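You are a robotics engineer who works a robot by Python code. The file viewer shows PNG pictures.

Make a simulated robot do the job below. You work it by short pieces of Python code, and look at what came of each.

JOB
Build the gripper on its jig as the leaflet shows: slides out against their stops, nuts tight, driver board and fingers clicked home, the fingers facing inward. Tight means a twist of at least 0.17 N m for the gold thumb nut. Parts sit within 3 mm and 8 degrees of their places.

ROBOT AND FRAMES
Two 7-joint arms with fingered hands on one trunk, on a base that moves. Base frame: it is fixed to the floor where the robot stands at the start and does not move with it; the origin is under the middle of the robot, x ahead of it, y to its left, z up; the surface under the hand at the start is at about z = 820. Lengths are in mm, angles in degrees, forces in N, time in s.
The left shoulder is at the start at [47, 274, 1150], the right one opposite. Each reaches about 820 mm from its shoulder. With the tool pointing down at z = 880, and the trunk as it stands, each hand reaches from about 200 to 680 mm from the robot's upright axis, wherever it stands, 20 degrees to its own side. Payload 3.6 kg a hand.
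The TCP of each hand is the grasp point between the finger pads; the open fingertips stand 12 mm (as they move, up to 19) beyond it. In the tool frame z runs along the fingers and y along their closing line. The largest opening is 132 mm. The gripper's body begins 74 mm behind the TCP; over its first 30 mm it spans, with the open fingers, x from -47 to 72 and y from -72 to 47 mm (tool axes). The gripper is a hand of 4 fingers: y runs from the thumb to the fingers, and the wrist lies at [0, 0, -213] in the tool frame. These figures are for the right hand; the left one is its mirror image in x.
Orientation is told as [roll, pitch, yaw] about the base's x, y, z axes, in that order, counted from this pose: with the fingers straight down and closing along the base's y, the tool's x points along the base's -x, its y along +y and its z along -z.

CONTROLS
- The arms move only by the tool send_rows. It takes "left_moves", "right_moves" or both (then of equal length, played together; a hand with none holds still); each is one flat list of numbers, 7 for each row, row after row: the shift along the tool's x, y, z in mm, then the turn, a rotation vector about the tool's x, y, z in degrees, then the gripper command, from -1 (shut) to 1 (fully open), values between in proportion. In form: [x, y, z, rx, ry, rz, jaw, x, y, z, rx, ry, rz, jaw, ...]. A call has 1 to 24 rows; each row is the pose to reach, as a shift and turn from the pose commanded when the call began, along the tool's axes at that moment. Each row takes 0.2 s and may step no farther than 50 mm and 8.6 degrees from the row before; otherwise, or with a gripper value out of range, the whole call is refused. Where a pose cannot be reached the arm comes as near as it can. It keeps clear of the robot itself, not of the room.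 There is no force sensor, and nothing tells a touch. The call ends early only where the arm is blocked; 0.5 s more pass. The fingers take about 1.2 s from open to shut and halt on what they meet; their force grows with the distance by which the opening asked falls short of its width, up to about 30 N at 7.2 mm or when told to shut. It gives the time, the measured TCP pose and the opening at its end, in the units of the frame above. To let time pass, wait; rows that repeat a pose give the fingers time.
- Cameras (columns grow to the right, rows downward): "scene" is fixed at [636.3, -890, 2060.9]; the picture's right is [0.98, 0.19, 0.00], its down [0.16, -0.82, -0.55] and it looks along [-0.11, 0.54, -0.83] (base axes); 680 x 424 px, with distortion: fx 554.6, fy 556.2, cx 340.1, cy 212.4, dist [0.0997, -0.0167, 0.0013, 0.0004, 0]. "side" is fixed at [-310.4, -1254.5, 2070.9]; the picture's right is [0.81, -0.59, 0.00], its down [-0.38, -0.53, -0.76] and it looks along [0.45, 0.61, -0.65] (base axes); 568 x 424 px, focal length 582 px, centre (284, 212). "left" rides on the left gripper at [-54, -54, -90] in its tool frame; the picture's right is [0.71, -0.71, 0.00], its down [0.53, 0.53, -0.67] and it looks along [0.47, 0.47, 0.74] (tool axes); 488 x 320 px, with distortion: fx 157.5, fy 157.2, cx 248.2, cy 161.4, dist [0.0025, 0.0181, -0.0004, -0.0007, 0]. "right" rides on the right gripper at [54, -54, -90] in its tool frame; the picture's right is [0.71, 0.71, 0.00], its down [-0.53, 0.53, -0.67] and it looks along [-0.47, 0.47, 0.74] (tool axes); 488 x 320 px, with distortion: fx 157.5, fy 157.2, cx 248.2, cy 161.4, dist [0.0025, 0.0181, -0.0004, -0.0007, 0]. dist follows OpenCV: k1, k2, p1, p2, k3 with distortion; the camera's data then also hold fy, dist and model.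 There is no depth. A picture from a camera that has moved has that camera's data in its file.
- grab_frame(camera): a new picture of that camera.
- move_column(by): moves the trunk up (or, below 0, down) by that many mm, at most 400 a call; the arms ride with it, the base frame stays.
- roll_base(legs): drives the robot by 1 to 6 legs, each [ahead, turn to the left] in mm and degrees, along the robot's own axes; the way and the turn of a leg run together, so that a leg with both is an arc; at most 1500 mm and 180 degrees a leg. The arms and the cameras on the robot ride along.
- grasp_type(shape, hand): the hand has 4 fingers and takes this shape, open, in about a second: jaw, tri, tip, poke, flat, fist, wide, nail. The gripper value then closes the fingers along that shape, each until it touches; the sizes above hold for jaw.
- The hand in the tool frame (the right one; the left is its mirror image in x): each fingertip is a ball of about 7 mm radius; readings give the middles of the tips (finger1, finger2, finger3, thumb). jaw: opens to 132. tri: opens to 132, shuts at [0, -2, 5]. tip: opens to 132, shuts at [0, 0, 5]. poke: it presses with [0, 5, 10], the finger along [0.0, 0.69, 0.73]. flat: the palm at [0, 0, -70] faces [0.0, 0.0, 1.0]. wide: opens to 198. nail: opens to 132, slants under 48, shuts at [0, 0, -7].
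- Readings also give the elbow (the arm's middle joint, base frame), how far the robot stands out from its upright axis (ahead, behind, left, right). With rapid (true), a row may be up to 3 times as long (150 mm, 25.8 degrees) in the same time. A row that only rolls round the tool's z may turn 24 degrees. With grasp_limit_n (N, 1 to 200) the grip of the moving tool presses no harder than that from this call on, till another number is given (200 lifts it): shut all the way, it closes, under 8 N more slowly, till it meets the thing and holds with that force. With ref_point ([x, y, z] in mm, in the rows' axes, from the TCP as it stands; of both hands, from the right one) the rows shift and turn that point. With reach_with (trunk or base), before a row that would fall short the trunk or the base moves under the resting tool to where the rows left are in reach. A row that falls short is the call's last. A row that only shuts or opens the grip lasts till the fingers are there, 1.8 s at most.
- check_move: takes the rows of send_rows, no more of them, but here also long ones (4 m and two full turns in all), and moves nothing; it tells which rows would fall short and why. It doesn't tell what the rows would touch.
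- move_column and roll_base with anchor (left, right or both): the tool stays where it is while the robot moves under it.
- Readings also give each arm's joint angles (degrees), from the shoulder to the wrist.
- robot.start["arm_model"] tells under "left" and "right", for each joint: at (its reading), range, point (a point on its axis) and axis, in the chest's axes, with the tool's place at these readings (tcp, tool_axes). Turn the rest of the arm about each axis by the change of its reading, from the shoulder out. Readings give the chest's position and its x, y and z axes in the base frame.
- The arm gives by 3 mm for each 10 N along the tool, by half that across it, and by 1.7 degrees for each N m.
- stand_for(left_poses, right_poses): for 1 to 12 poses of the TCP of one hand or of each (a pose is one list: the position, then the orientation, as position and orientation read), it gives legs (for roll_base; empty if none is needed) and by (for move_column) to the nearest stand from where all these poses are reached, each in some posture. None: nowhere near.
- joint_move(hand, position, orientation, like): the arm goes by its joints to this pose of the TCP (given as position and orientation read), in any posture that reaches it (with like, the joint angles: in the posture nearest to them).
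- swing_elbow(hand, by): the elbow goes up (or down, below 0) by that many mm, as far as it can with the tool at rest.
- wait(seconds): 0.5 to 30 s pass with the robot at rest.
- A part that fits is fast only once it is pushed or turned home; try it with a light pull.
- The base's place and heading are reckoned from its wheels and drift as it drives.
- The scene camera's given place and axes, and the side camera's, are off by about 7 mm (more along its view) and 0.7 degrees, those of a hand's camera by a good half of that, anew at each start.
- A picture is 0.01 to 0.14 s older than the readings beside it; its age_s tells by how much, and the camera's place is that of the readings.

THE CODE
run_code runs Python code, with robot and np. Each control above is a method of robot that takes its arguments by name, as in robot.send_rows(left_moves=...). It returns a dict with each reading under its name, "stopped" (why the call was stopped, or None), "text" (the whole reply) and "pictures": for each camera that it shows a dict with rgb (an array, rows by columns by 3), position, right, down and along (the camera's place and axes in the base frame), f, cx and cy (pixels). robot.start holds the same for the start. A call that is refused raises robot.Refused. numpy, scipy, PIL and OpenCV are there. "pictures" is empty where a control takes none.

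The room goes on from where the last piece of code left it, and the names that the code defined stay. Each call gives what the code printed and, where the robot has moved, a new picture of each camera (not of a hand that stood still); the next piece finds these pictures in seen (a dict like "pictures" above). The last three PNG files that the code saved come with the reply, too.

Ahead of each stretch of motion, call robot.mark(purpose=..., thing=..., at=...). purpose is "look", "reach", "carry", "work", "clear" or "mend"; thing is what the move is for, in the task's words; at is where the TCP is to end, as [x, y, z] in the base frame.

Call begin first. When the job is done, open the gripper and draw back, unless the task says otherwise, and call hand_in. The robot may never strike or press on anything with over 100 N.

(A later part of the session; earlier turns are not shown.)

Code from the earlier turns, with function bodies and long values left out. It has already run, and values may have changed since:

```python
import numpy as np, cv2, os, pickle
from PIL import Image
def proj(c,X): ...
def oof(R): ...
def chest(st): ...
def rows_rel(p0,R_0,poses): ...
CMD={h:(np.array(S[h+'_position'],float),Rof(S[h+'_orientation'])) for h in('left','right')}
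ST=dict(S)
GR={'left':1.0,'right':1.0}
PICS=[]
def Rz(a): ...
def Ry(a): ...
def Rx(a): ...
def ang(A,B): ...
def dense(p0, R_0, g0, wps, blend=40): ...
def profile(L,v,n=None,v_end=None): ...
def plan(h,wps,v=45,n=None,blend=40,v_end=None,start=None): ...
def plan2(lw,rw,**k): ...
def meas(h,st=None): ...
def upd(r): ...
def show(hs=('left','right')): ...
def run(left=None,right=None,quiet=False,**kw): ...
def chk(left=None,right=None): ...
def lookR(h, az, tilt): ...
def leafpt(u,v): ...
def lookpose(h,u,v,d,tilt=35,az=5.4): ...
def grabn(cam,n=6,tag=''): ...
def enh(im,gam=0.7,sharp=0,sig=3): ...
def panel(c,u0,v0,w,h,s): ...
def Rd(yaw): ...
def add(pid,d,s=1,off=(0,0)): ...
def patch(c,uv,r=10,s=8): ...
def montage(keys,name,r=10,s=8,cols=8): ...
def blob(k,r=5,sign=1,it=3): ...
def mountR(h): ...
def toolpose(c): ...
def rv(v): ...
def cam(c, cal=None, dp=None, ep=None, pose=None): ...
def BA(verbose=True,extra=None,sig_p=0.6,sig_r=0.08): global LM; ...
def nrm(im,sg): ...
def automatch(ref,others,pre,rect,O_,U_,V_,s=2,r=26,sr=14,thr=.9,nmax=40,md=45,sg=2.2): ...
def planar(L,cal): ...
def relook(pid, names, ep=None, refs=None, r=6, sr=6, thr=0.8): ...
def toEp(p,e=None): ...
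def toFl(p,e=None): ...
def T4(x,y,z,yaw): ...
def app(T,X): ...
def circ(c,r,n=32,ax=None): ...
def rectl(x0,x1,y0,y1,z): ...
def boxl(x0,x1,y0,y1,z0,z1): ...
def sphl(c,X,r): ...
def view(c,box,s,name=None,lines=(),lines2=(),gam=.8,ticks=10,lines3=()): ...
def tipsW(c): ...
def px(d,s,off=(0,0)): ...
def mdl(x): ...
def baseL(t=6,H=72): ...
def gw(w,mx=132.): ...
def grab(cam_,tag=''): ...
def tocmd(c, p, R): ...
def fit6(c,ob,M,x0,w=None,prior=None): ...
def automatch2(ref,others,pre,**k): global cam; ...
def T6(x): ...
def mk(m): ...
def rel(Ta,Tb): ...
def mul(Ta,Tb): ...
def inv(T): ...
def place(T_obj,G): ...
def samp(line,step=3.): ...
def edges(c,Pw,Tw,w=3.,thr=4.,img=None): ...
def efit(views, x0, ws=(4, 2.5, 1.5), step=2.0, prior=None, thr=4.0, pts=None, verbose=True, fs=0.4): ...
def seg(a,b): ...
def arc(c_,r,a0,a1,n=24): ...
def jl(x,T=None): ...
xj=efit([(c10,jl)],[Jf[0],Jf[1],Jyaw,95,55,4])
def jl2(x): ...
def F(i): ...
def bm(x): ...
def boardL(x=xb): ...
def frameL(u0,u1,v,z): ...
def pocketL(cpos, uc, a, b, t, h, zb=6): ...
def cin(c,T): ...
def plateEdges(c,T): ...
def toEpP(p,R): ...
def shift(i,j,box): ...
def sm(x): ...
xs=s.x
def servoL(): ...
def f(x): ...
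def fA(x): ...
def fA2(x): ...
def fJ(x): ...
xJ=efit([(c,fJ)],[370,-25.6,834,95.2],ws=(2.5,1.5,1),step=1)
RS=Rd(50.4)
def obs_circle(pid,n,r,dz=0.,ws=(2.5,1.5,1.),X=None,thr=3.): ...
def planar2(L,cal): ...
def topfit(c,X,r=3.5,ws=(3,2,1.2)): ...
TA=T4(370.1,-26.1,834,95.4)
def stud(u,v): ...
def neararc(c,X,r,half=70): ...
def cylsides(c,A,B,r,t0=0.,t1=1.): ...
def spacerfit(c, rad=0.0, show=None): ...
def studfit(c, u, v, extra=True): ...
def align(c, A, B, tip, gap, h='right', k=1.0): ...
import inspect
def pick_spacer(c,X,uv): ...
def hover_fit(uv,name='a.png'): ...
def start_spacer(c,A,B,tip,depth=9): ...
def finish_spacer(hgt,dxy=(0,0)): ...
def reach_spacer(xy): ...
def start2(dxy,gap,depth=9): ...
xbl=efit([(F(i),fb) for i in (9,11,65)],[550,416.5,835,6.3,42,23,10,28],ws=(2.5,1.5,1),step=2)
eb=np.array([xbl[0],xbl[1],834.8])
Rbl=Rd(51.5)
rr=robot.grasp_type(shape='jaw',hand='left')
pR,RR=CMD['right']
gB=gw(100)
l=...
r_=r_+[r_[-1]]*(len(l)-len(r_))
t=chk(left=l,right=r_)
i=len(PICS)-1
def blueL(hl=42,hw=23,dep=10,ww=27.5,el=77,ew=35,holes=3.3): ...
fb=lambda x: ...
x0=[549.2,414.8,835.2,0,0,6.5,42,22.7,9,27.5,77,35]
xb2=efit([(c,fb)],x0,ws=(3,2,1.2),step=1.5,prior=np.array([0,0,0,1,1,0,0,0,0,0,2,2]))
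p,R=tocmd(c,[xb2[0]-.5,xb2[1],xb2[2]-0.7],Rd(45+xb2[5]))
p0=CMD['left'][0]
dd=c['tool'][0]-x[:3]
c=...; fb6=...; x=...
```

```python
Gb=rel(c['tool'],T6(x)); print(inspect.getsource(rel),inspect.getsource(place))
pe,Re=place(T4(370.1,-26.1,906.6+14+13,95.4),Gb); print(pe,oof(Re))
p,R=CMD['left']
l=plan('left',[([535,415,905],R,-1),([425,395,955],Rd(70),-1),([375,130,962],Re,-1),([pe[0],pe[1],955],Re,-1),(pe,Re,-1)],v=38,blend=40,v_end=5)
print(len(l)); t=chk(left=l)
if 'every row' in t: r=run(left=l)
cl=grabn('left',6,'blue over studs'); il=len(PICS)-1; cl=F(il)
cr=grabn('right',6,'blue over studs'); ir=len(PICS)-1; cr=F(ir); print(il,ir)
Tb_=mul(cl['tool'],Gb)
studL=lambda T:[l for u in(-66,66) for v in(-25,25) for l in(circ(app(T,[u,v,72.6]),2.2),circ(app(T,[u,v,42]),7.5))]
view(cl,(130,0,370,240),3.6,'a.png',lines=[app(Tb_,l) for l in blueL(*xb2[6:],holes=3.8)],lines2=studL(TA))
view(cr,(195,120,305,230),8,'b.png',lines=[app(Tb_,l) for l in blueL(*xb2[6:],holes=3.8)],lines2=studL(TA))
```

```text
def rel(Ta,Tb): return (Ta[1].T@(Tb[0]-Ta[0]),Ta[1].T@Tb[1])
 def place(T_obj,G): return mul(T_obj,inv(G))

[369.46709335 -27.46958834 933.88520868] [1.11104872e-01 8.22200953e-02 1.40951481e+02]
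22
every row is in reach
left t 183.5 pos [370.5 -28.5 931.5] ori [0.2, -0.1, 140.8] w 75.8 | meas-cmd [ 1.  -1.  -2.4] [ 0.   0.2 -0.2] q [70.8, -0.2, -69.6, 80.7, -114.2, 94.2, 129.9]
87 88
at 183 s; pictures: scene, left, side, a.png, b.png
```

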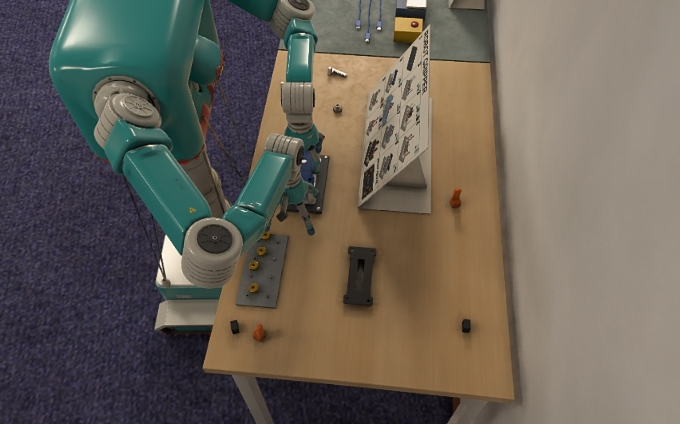

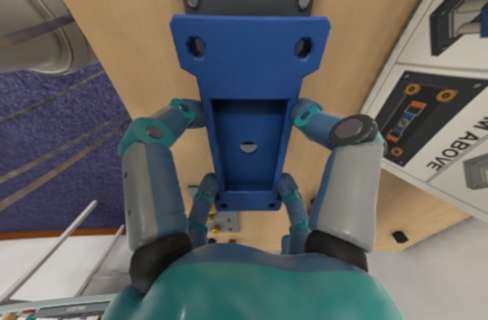

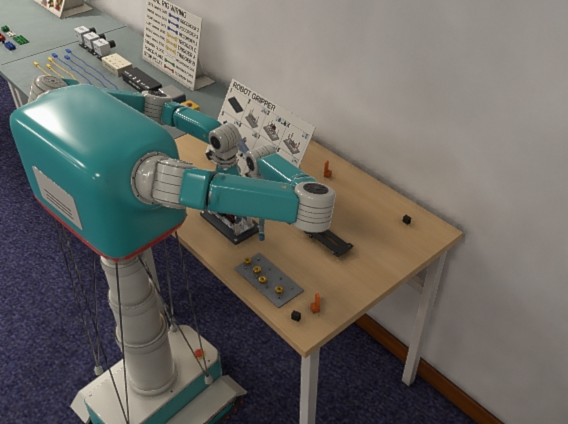

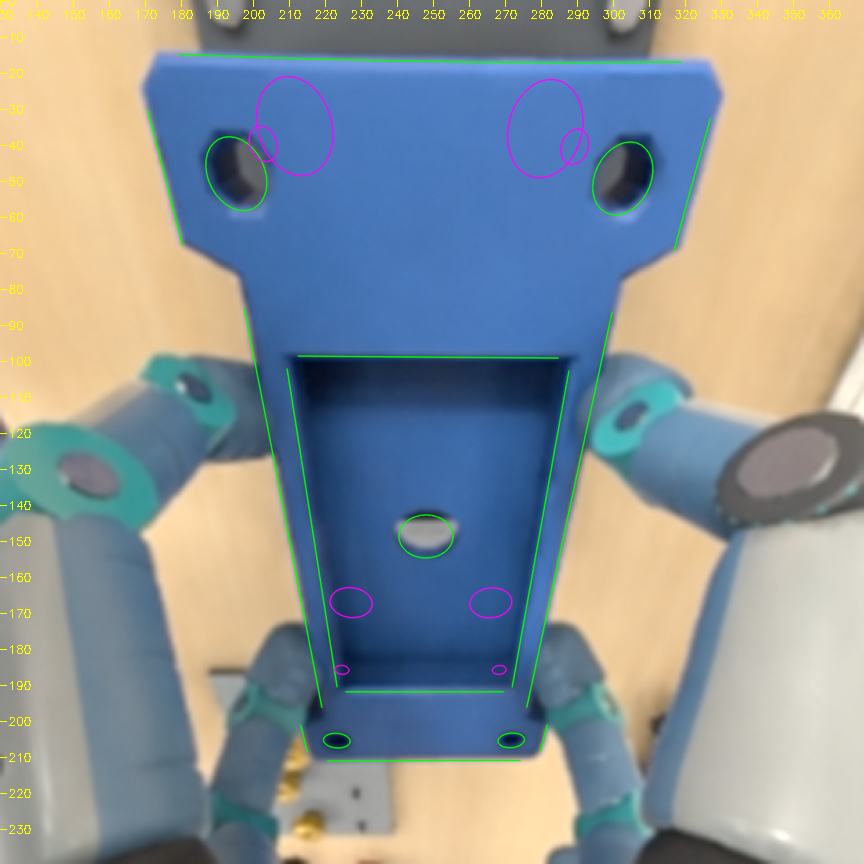

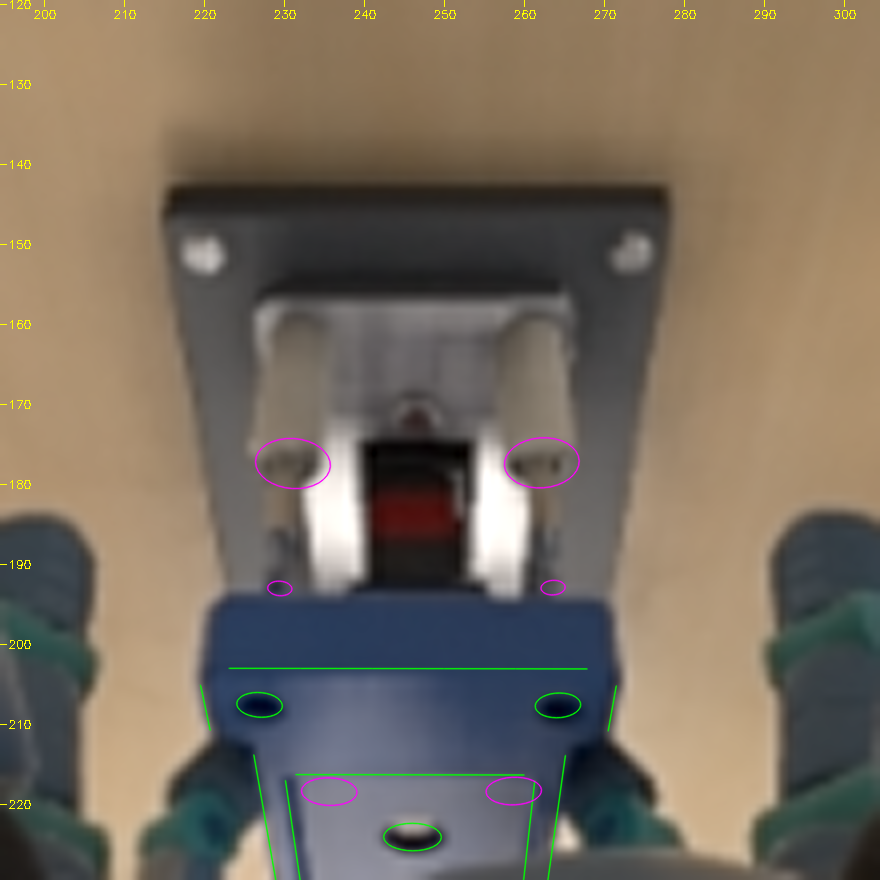

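```python
print(xj); print(xJ)
def asmR(x):
    T=T4(*x); L=[seg([-77,-28,6],[-77,28,6])]
    for vv in(-25,25):
        L+=[]
    Lw=[app(T,l) for l in L+[circ([-86,s*46,-1.],4.) for s in(-1,1)]+[circ([-44,0,6],5.)]]
    for vv in(-25,25):
        Lw+=cylsides(cr,app(T,[-66,vv,6]),app(T,[-66,vv,42]),7.5,.15,.85)+cylsides(cr,app(T,[-66,vv,42]),app(T,[-66,vv,72.6]),2.8,.3,.9)
    return Lw
xa_=efit([(cr,asmR)],[370.1,-26.1,834,95.4],ws=(2,1.2,1),step=1.,prior=np.array([0,0,1.,2.]))
def blueR(x):
    T=T4(*x); return [app(T,l) for l in [circ([-66,s*25,0],3.6) for s in(-1,1)]+[circ([0,0,-9.7],6),seg([-77,-28,-14],[-77,28,-14]),seg([-43,-20,0],[-43,20,0])]+[seg([-74,s*34.3,0],[-58,s*34.3,0]) for s in(-1,1)]+[seg([-20,s*27.4,0],[5,s*27.4,0]) for s in(-1,1)]+[seg([-75,s*34.0,-2],[-75,s*34.0,-12]) for s in(-1,1)]]
yb=np.degrees(np.arctan2(Tb_[1][1,0],Tb_[1][0,0])); print(Tb_[0],yb,Tb_[1][2])
xb_=efit([(cr,blueR)],[*Tb_[0],yb],ws=(2,1.2,1),step=1.,prior=np.array([0,0,1.,2.]))
print('-u end: plate - studs (u,v)',(Rz(95.4).T@(app(T4(*xb_),[-66,0,0])-app(T4(*xa_),[-66,0,72.6]))).round(2))
view(cr,(205,130,290,230),9,'b.png',lines=blueR(xb_),lines2=asmR(xa_))
view(cl,(165,0,335,70),7,'a.png',lines2=jl(xj)+[circ(app(TA,[86,s*46,-1]),4) for s in(-1,1)]+studL(TA),lines=[app(Tb_,circ([66,s*25,z],3.8)) for s in(-1,1) for z in (0,-14)])
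```

```text
[369.94844556 -25.6260937   95.20814906  93.86238014  54.15207375
   4.29996981]
[370.11574175 -25.70473371 834.31989921  95.1783283 ]
efit [371.11, -27.4, 834.0, 95.33] n 246 / 309 med 0.24 rms 0.4 sd [0.21, 0.28, 0.32, 0.18]
[371.54469573 -27.18337611 931.64050688] 95.20560639407599 [0.00168169 0.00326001 0.99999327]
efit [371.95, -29.79, 933.3, 94.77] n 256 / 282 med 0.14 rms 0.31 sd [0.12, 0.35, 0.2, 0.12]
-u end: plate - studs (u,v) [-2.45  0.04 26.7 ]
at 183 s; pictures: b.png, a.png
```

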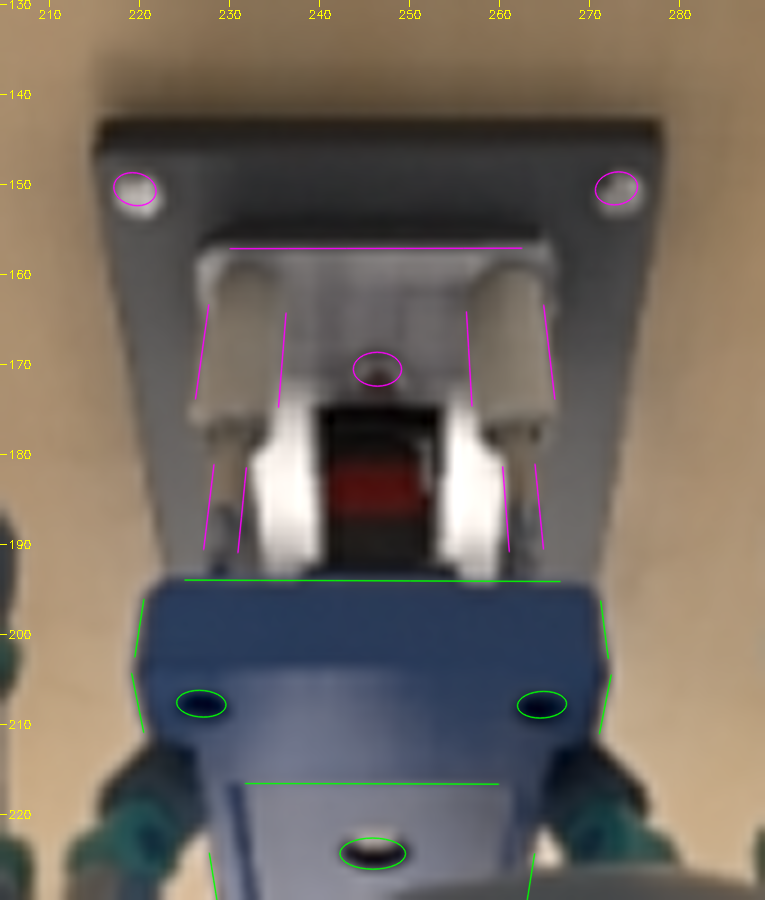

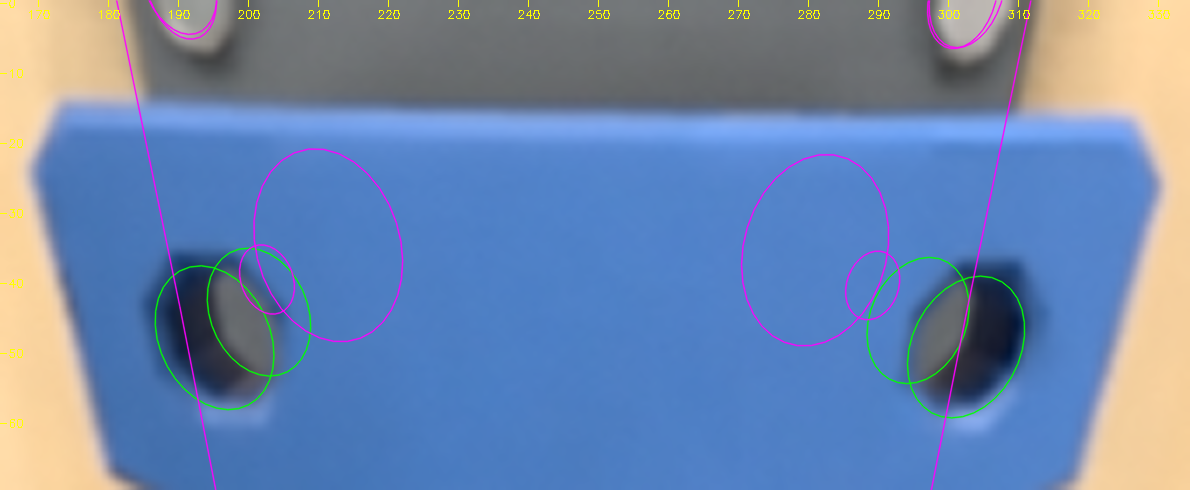

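```python
p,R=CMD['left']
run(left=plan('left',[(p+[-0.2,0,-10.5],R,-1)],v=5))
def bluelook():
    global cl,cr,Tb_
    cl=grabn('left',6,'blue over studs'); il=len(PICS)-1; cl=F(il)
    cr=grabn('right',6,'blue over studs'); ir=len(PICS)-1; cr=F(ir); print(il,ir)
    Tb_=mul(cl['tool'],Gb); yb=np.degrees(np.arctan2(Tb_[1][1,0],Tb_[1][0,0])); print(Tb_[0].round(1),round(yb,2))
    x=efit([(cl,fb6)],[*Tb_[0],0,0,yb],ws=(3,2,1.2),step=1.5); Tb_=T6(x)
    xa_=efit([(cr,asmR)],[370.1,-26.1,834,95.4],ws=(2,1.2,1),step=1.,prior=np.array([0,0,3.,2.]))
    xb_=efit([(cr,blueR)],[*Tb_[0],yb],ws=(2,1.2,1),step=1.,prior=np.array([0,0,5.,2.]))
    print('-u end: plate - studs (u,v)',(Rz(95.4).T@(app(T4(*xb_),[-66,0,0])-app(T4(*xa_),[-66,0,72.6]))).round(2))
    view(cr,(205,130,290,230),7,'b.png',lines=blueR(xb_),lines2=asmR(xa_))
    a=view(cl,(165,0,335,70),7,lines2=[circ(app(TA,[86,s*46,0]),4.3) for s in(-1,1)]+studL(TA)[4::2],lines=[app(Tb_,circ([66,s*25,z],3.8)) for s in(-1,1) for z in (0,-14)])
    Image.fromarray(np.vstack([a,view(cl,(165,0,335,70),7,gam=.6)])).save('a.png')
bluelook()
```

```text
left t 184.8 pos [368.5 -26.4 922.1] ori [0.2, -0.1, 140.9] w 75.9 | meas-cmd [-0.8  1.1 -1.3] [ 0.   0.2 -0.1] q [69.9, -0.2, -70.5, 80.5, -114.9, 93.3, 129.8]
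89 90
[369.5 -25.7 922.1] 95.31
efit [369.83, -25.45, 921.94, 0.29, 0.52, 95.33] n 466 / 501 med 0.32 rms 0.49 sd [0.04, 0.02, 0.06, 0.06, 0.21, 0.04]
efit [371.51, -27.59, 834.0, 94.96] n 254 / 309 med 0.24 rms 0.39 sd [0.36, 0.17, 0.13, 0.32]
efit [369.7, -28.38, 923.15, 95.05] n 266 / 282 med 0.14 rms 0.24 sd [0.1, 0.33, 0.22, 0.1]
-u end: plate - studs (u,v) [-0.62  1.78 16.55]
at 185 s; pictures: scene, left, side, b.png, a.png
```

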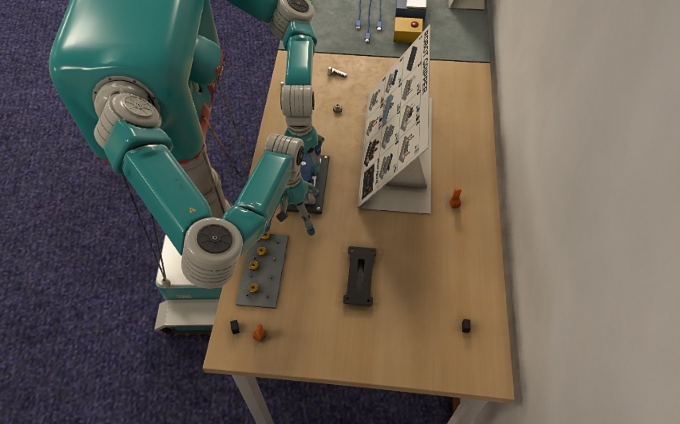

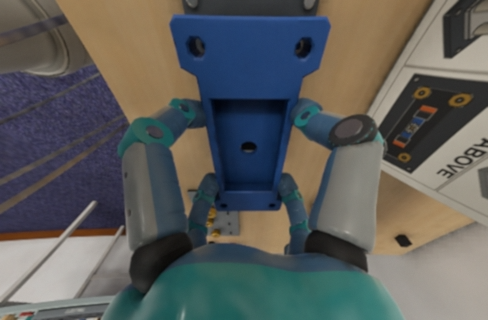

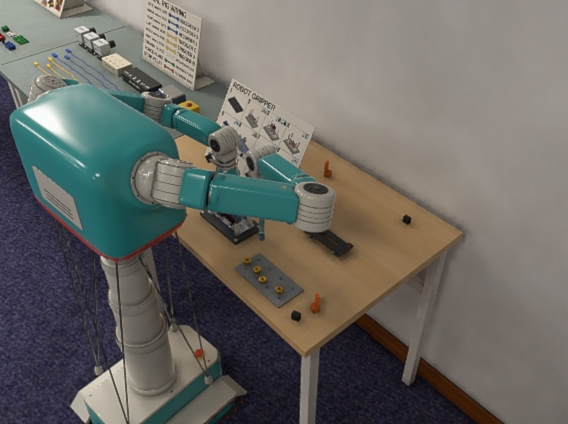

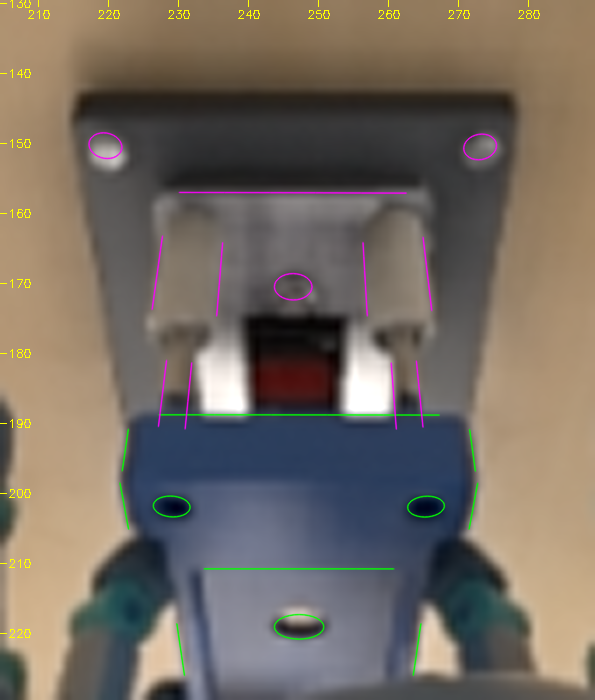

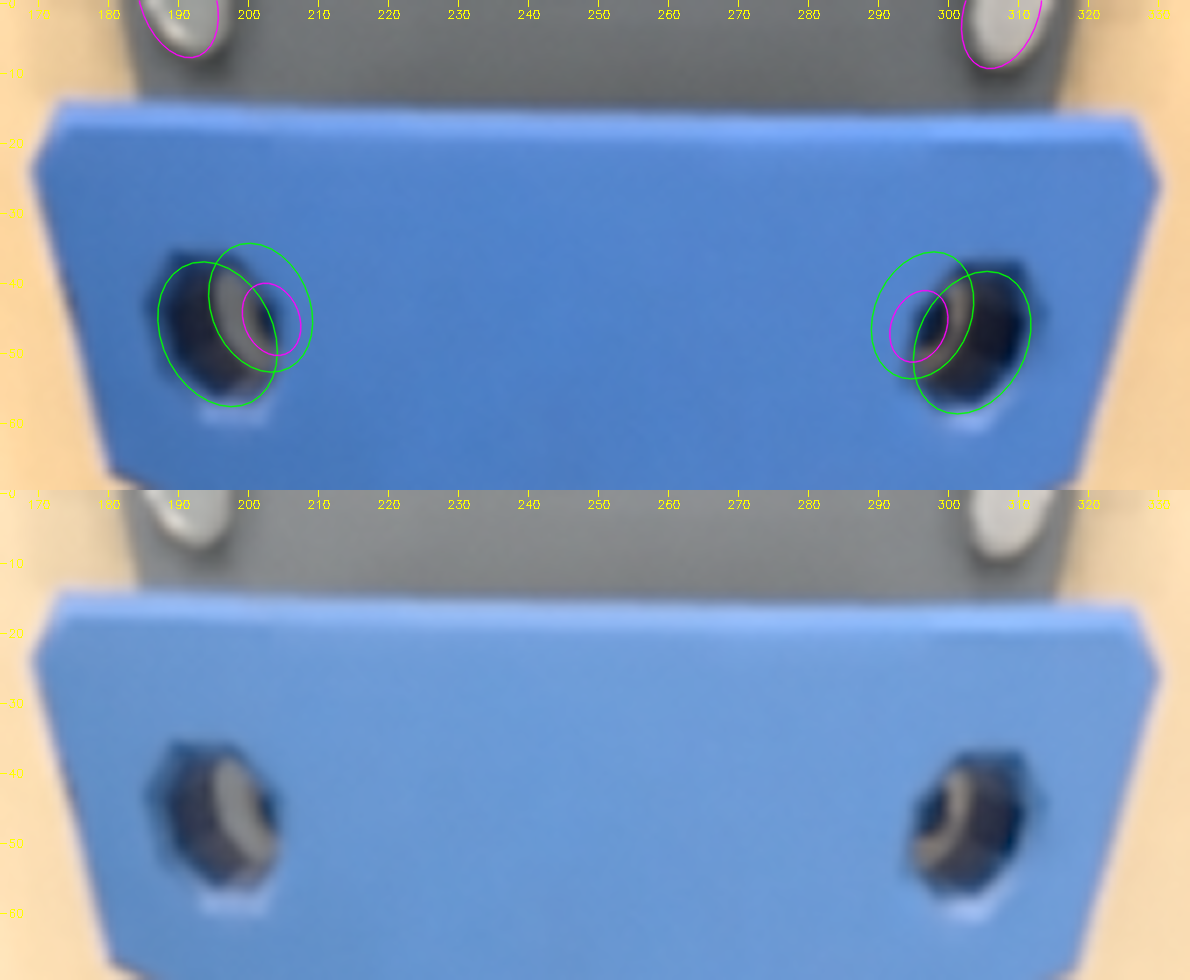

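```python
p,R=CMD['left']; R=Rz(.25)@R; p=p+[0.9,-0.3,0]
run(left=[(p,R,-1),(p-[0,0,1.5],R,-1),(p-[0,0,3.5],R,-1),(p-[0,0,6],R,-1),(p-[0,0,9],R,-1)])
bluelook(); print(ST['left_fingertips'])
```

```text
left t 186.3 pos [369.4 -27.  914.6] ori [-0.1, 0.1, 141.2] w 75.8 | meas-cmd [-0.8  0.8  0.2] [ 0.2 -0.1 -0. ] q [69.2, -0.4, -71.4, 79.8, -115.7, 92.3, 129.9]
91 92
[370.  -26.7 913.8] 95.59
efit [370.4, -26.39, 913.77, 0.44, 0.33, 95.56] n 465 / 501 med 0.41 rms 0.53 sd [0.04, 0.02, 0.07, 0.06, 0.21, 0.04]
efit [371.18, -27.49, 834.03, 95.21] n 229 / 309 med 0.19 rms 0.4 sd [0.27, 0.17, 0.13, 0.24]
efit [370.22, -28.11, 914.32, 95.42] n 270 / 282 med 0.13 rms 0.29 sd [0.1, 0.35, 0.24, 0.11]
-u end: plate - studs (u,v) [-0.53  0.78  7.69]
[[-43.8, 0.2, 5.0], [-0.5, 43.5, 4.9], [45.1, 0.2, 4.7], [-0.3, -45.9, 5.3]]
at 186 s; pictures: scene, left, side, b.png, a.png
```

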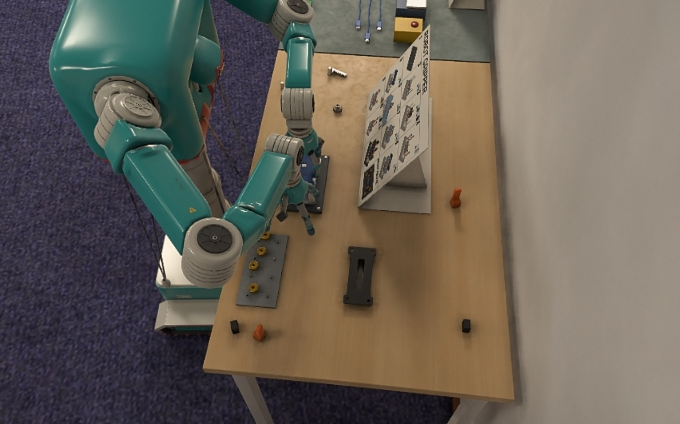

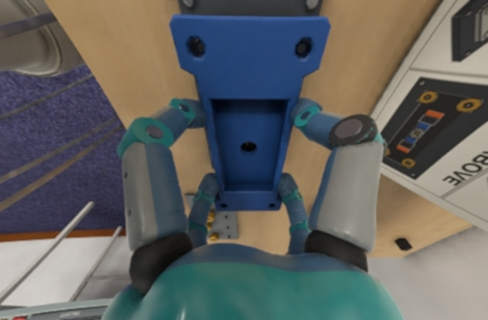

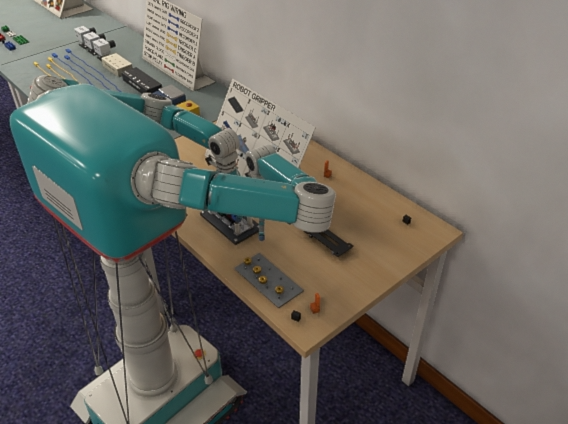

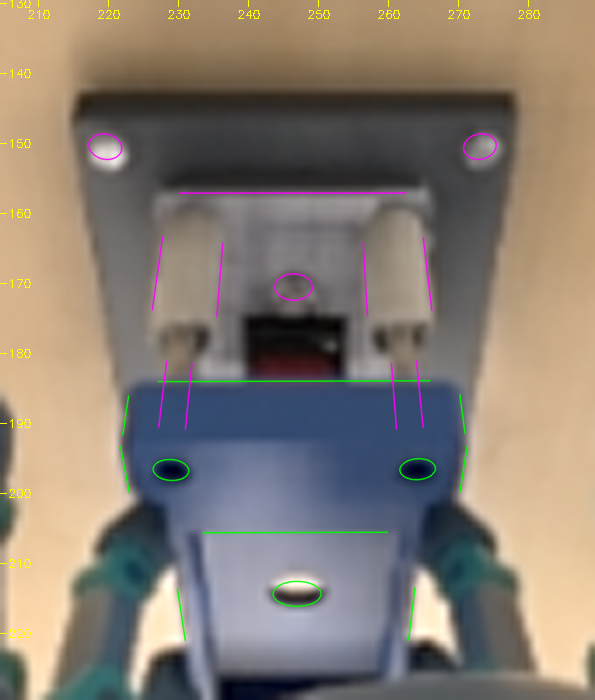

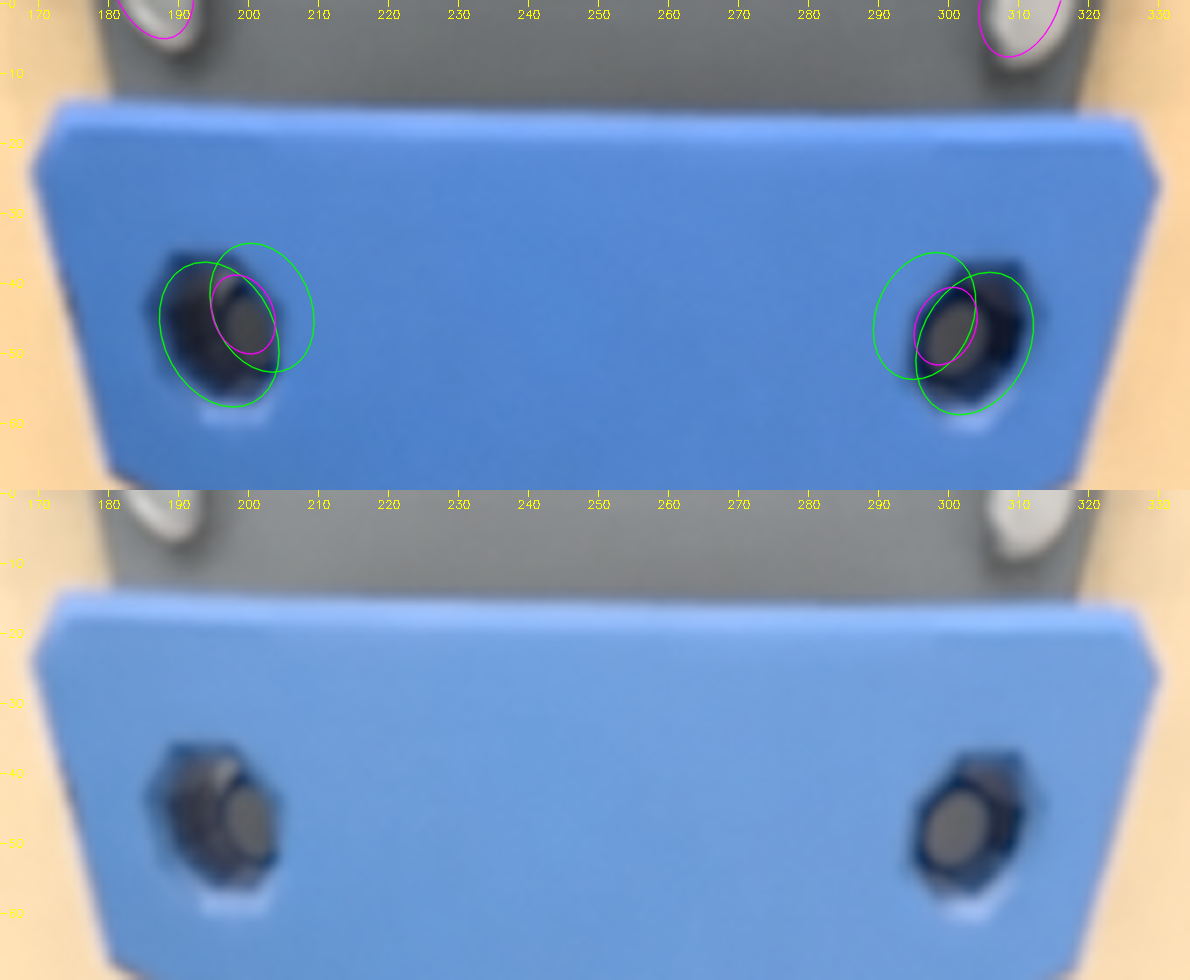

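```python
p,R=CMD['left']
run(left=plan('left',[(p+[0.4,-0.3,-8],R,-1),(p+[0.4,-0.3,-24.3],R,-1)],v=8,blend=3))
bluelook(); print(ST['left_fingertips'])
view(cl,(150,0,350,225),4.,'c.png')
```

```text
left t 187.7 pos [370.5 -28.2 892.5] ori [0.0, 0.2, 141.2] w 67.4 | meas-cmd [-0.1 -0.1  2.4] [ 0.  -0.2 -0. ] q [67.7, -1.3, -73.1, 77.0, -117.0, 89.7, 128.4]
93 94
[371.3 -27.1 892.3] 95.6
efit [371.62, -26.47, 894.54, 0.38, 0.33, 95.54] n 409 / 501 med 0.36 rms 0.5 sd [0.04, 0.02, 0.06, 0.06, 0.24, 0.04]
efit [370.84, -27.19, 834.07, 95.43] n 266 / 309 med 0.22 rms 0.38 sd [0.2, 0.17, 0.15, 0.18]
efit [370.94, -28.55, 894.59, 95.6] n 231 / 282 med 0.08 rms 0.28 sd [0.12, 0.15, 0.1, 0.11]
-u end: plate - studs (u,v) [ -1.36  -0.17 -12.07]
[[-37.4, -0.4, 4.0], [0.0, 39.1, 4.0], [39.9, -0.2, 4.5], [-0.1, -41.4, 4.6]]
at 188 s; pictures: scene, left, side, b.png, a.png, c.png
```

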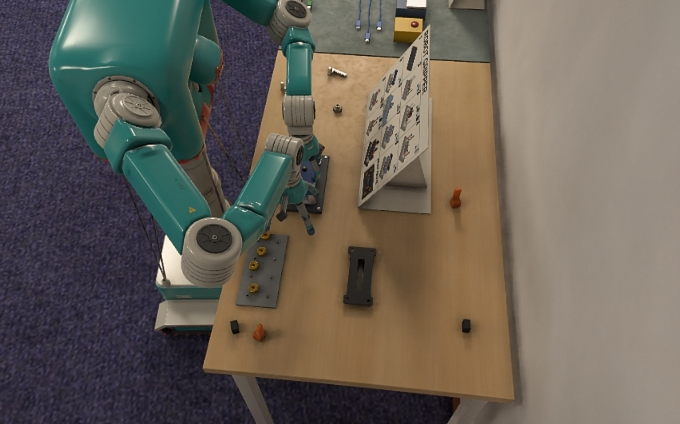

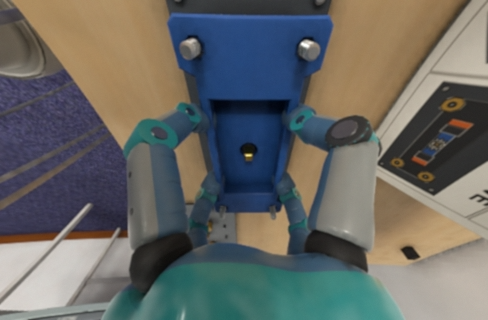

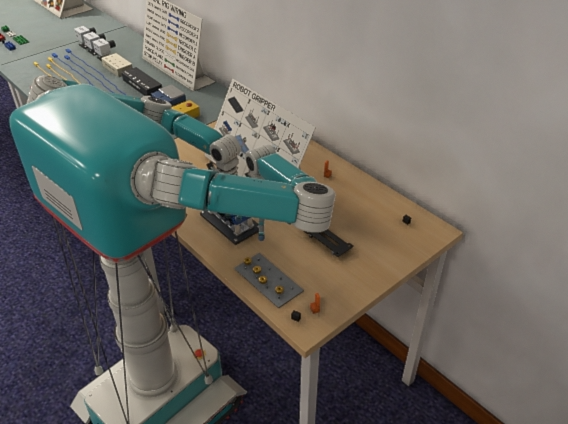

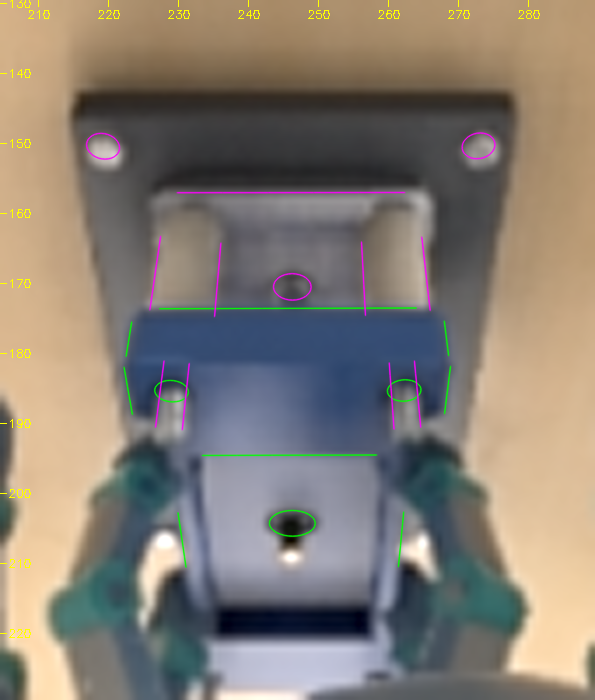

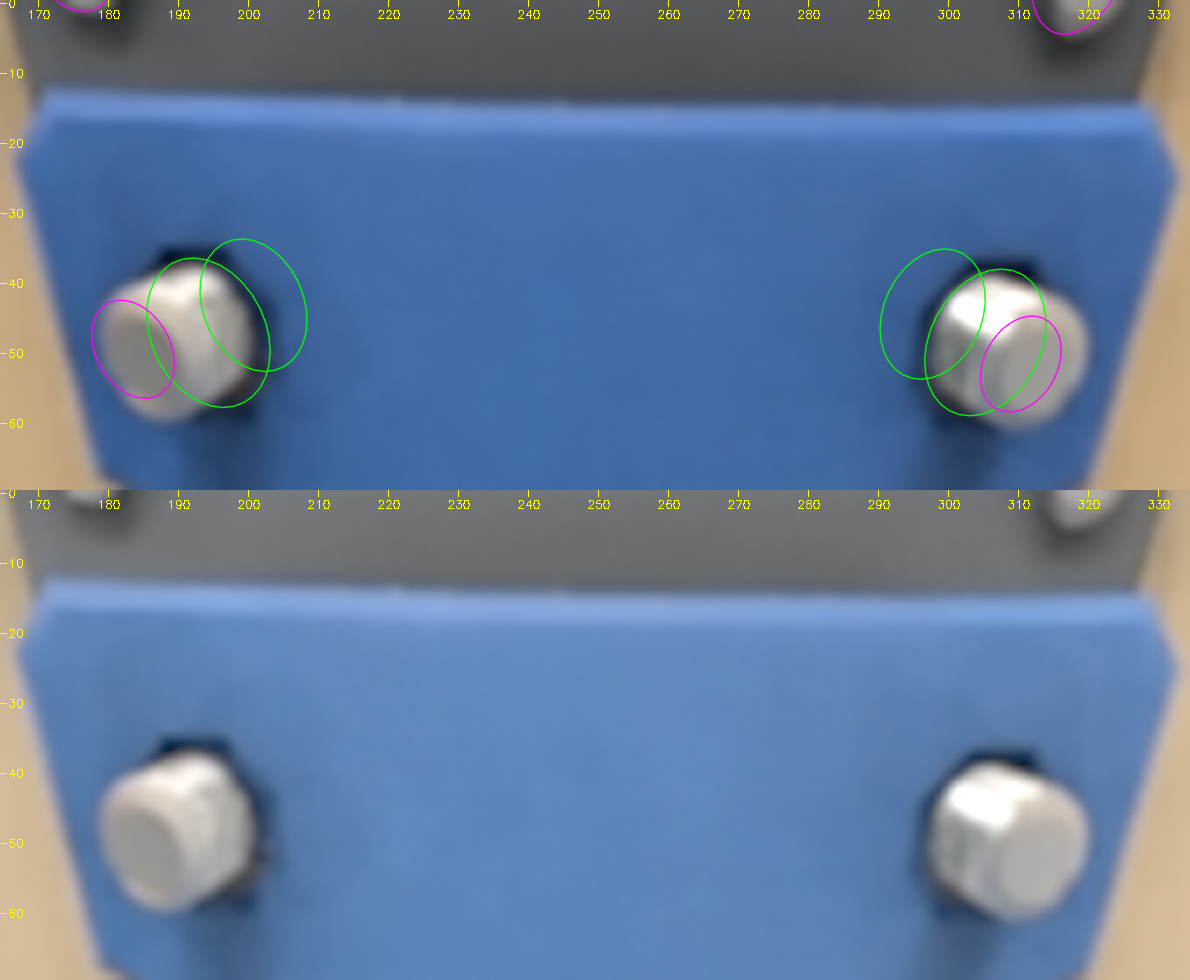

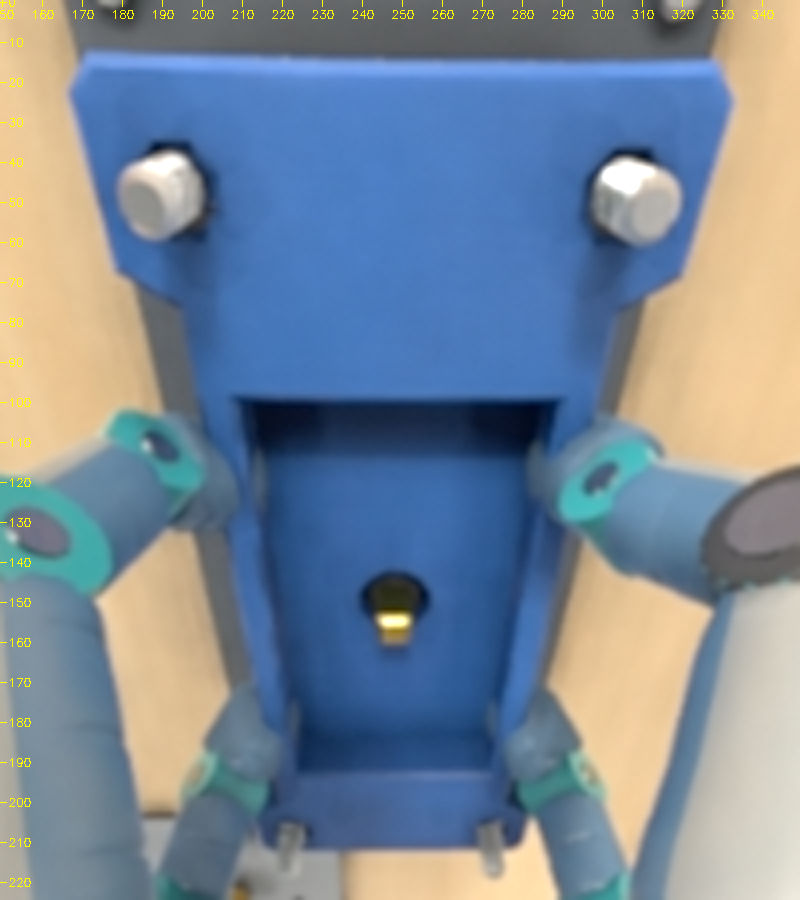

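```python
p,R=CMD['left']
robot.mark(purpose='clear',thing='guide plate',at=[370.,-26.,940.])
run(left=[(p+[0,0,2.5],R,gw(100))])
bluelook()
print(xs)
ims=[]
for i,uv in((74,(66,-25)),(81,(-66,-25)),(82,(-66,-25))):
    c=F(i); Tq,_=studfit(c,uv[0],-uv[1])
    q=proj(c,[app(Tq,[uv[0],uv[1],35])])[0]
    ims.append(view(c,(q[0]-22,q[1]-25,q[0]+22,q[1]+25),10,lines=[circ(app(Tq,[uv[0],uv[1],42]),7.5)],lines2=[circ(app(Tq,[uv[0],uv[1],46]),7.5)],lines3=[circ(app(Tq,[uv[0],uv[1],6]),7.5),circ(app(Tq,[uv[0],uv[1],72.6]),2.2)])[:490,:430])
Image.fromarray(np.hstack(ims)).save('c.png')
```

```text
left t 188.4 pos [370.7 -28.2 892.3] ori [0.0, 0.1, 141.2] w 73.1 | meas-cmd [ 0.1 -0.1 -0.3] [ 0.1 -0.1 -0. ] q [67.7, -1.3, -73.2, 77.0, -117.0, 89.7, 128.4]
95 96
[371.5 -27.  891.9] 95.62
efit [371.14, -26.61, 895.05, 0.22, 0.32, 95.48] n 460 / 501 med 0.35 rms 0.5 sd [0.04, 0.02, 0.06, 0.05, 0.25, 0.03]
efit [370.88, -27.55, 834.05, 95.32] n 263 / 309 med 0.21 rms 0.35 sd [0.21, 0.17, 0.14, 0.18]
efit [371.07, -29.77, 895.23, 95.43] n 236 / 282 med 0.14 rms 0.32 sd [0.13, 0.28, 0.22, 0.13]
-u end: plate - studs (u,v) [ -2.23  -0.11 -11.41]
[ 446.22044258 -304.27361791   41.33241832   19.74708003    9.66866544
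   34.41484497   52.56008942]
efit [370.57, -26.35, 834.27, 95.56] n 166 / 214 med 0.13 rms 0.24 sd [0.15, 0.16, 0.3, 0.15]
efit [368.6, -26.94, 834.79, 96.35] n 164 / 214 med 0.13 rms 0.27 sd [0.26, 0.19, 0.48, 0.24]
efit [370.18, -27.14, 834.52, 96.06] n 167 / 214 med 0.14 rms 0.26 sd [0.25, 0.18, 0.44, 0.24]
at 189 s; pictures: scene, left, side, b.png, a.png, c.png
```

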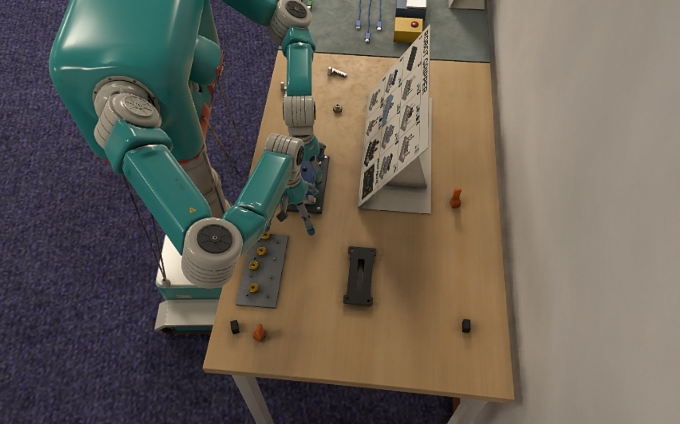

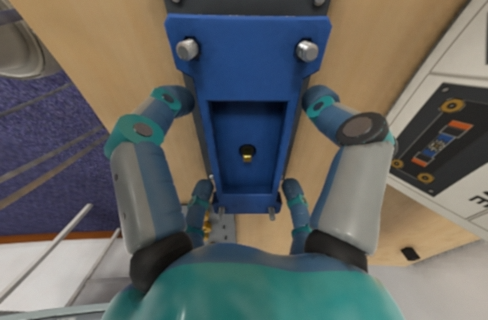

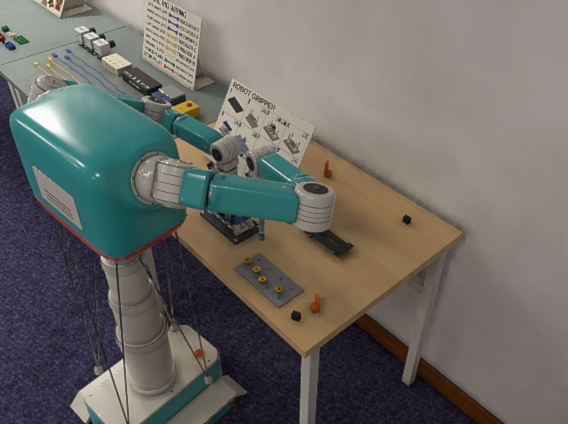

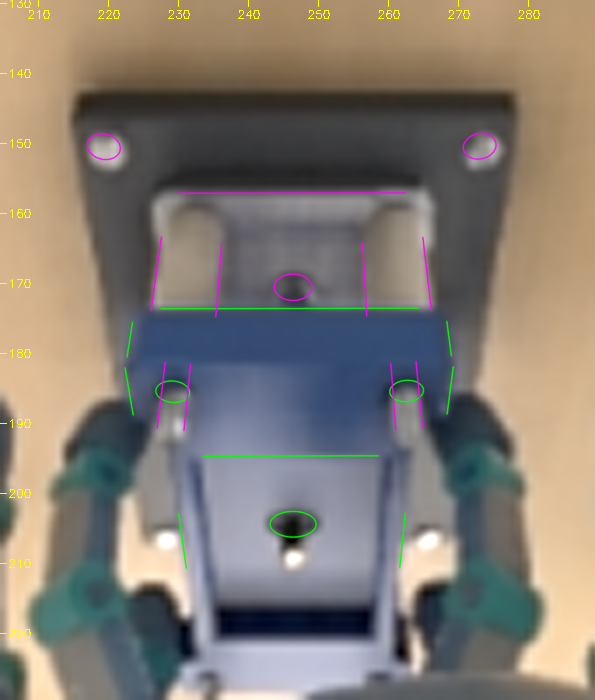

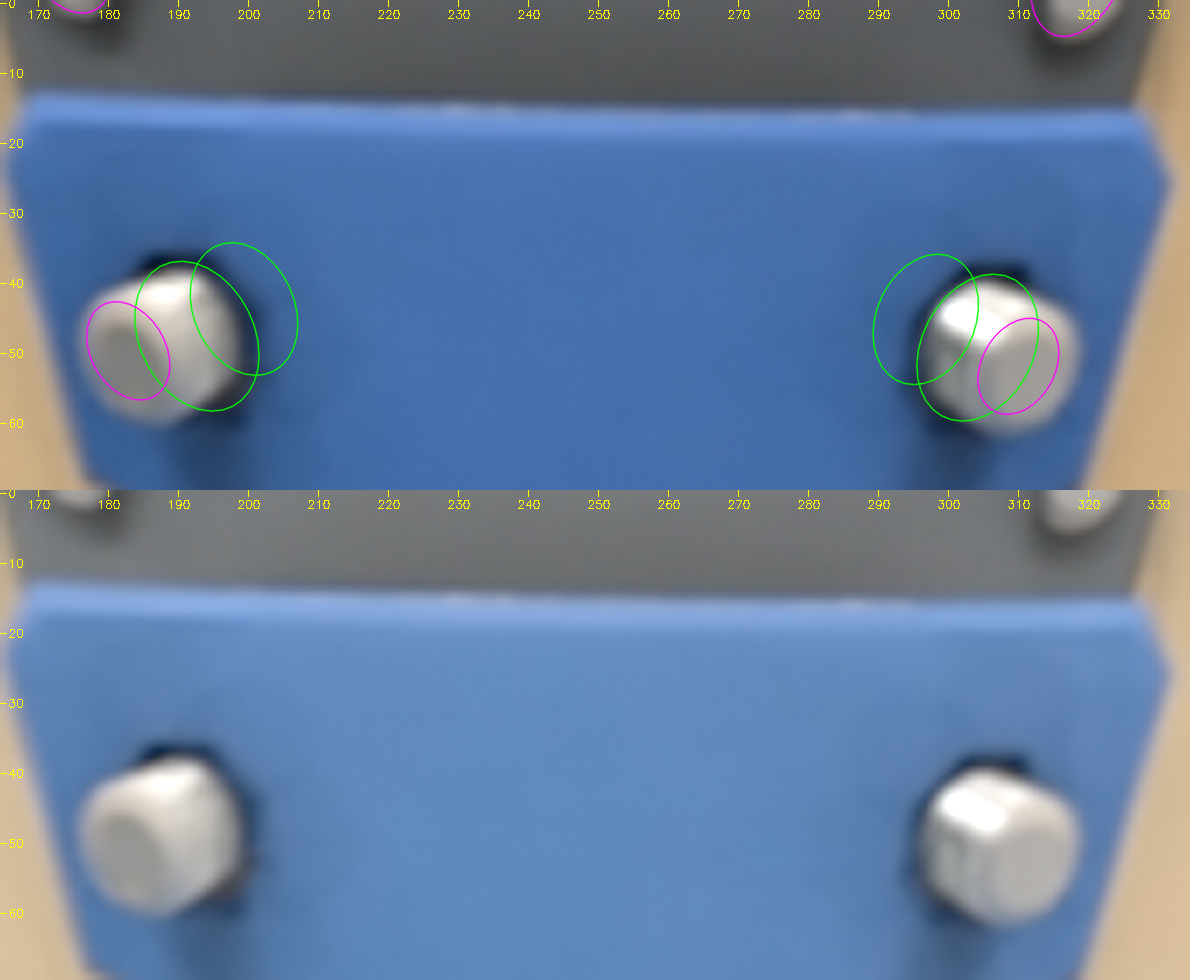

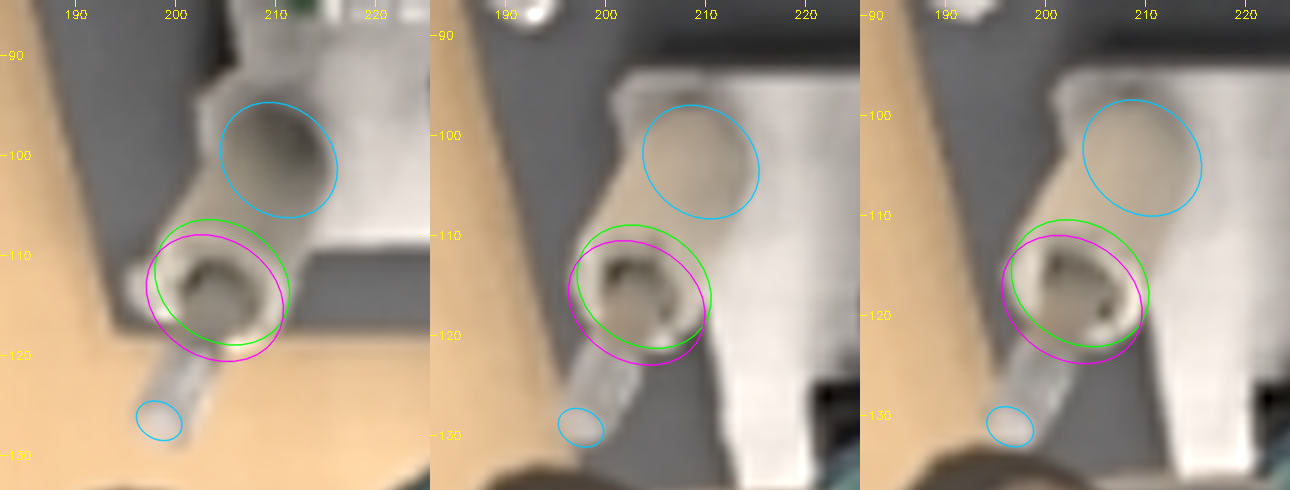

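```python
cS=cl
view(cS,(225,130,270,175),16,'b.png',lines=[app(TA,rectl(-3,3,-3,3,58)),app(TA,circ([0,0,51],6))])
p,R=CMD['left']; Rp=Rd(140.4)
robot.mark(purpose='reach',thing='pinion',at=[403.4,258.2,840.])
l=plan('left',[([p[0],p[1],945],Rp,gw(100)),([385,100,945],Rp,gw(70)),([403.4,258.2,915],Rp,gw(44)),([403.4,258.2,862],Rp,gw(44))],v=45,blend=30,v_end=8)
print(len(l)); t=chk(left=l)
if 'every row' in t: r=run(left=l)
cl=grabn('left',8,'pinion hover'); il=len(PICS)-1; cl=F(il); print(il,cl['tool'][0])
cr=grabn('right',8,'blue placed'); ir=len(PICS)-1; cr=F(ir)
view(cl,(205,90,295,180),10,'a.png',lines=[circ([403.4,258.2,840],7)])
view(cr,(205,135,290,235),9,'c.png')
```

```text
11
every row is in reach
left t 191.4 pos [403.  260.3 858.8] ori [0.1, 0.0, 140.2] w 43.0 | meas-cmd [-0.4  2.1 -3.2] [-0.1  0.1 -0.2] q [53.5, 40.5, -67.2, 97.1, -115.4, 83.5, 103.8]
97 [403.55171814 260.28402231 859.34552736]
at 191 s; pictures: scene, left, side, b.png, a.png, c.png
```

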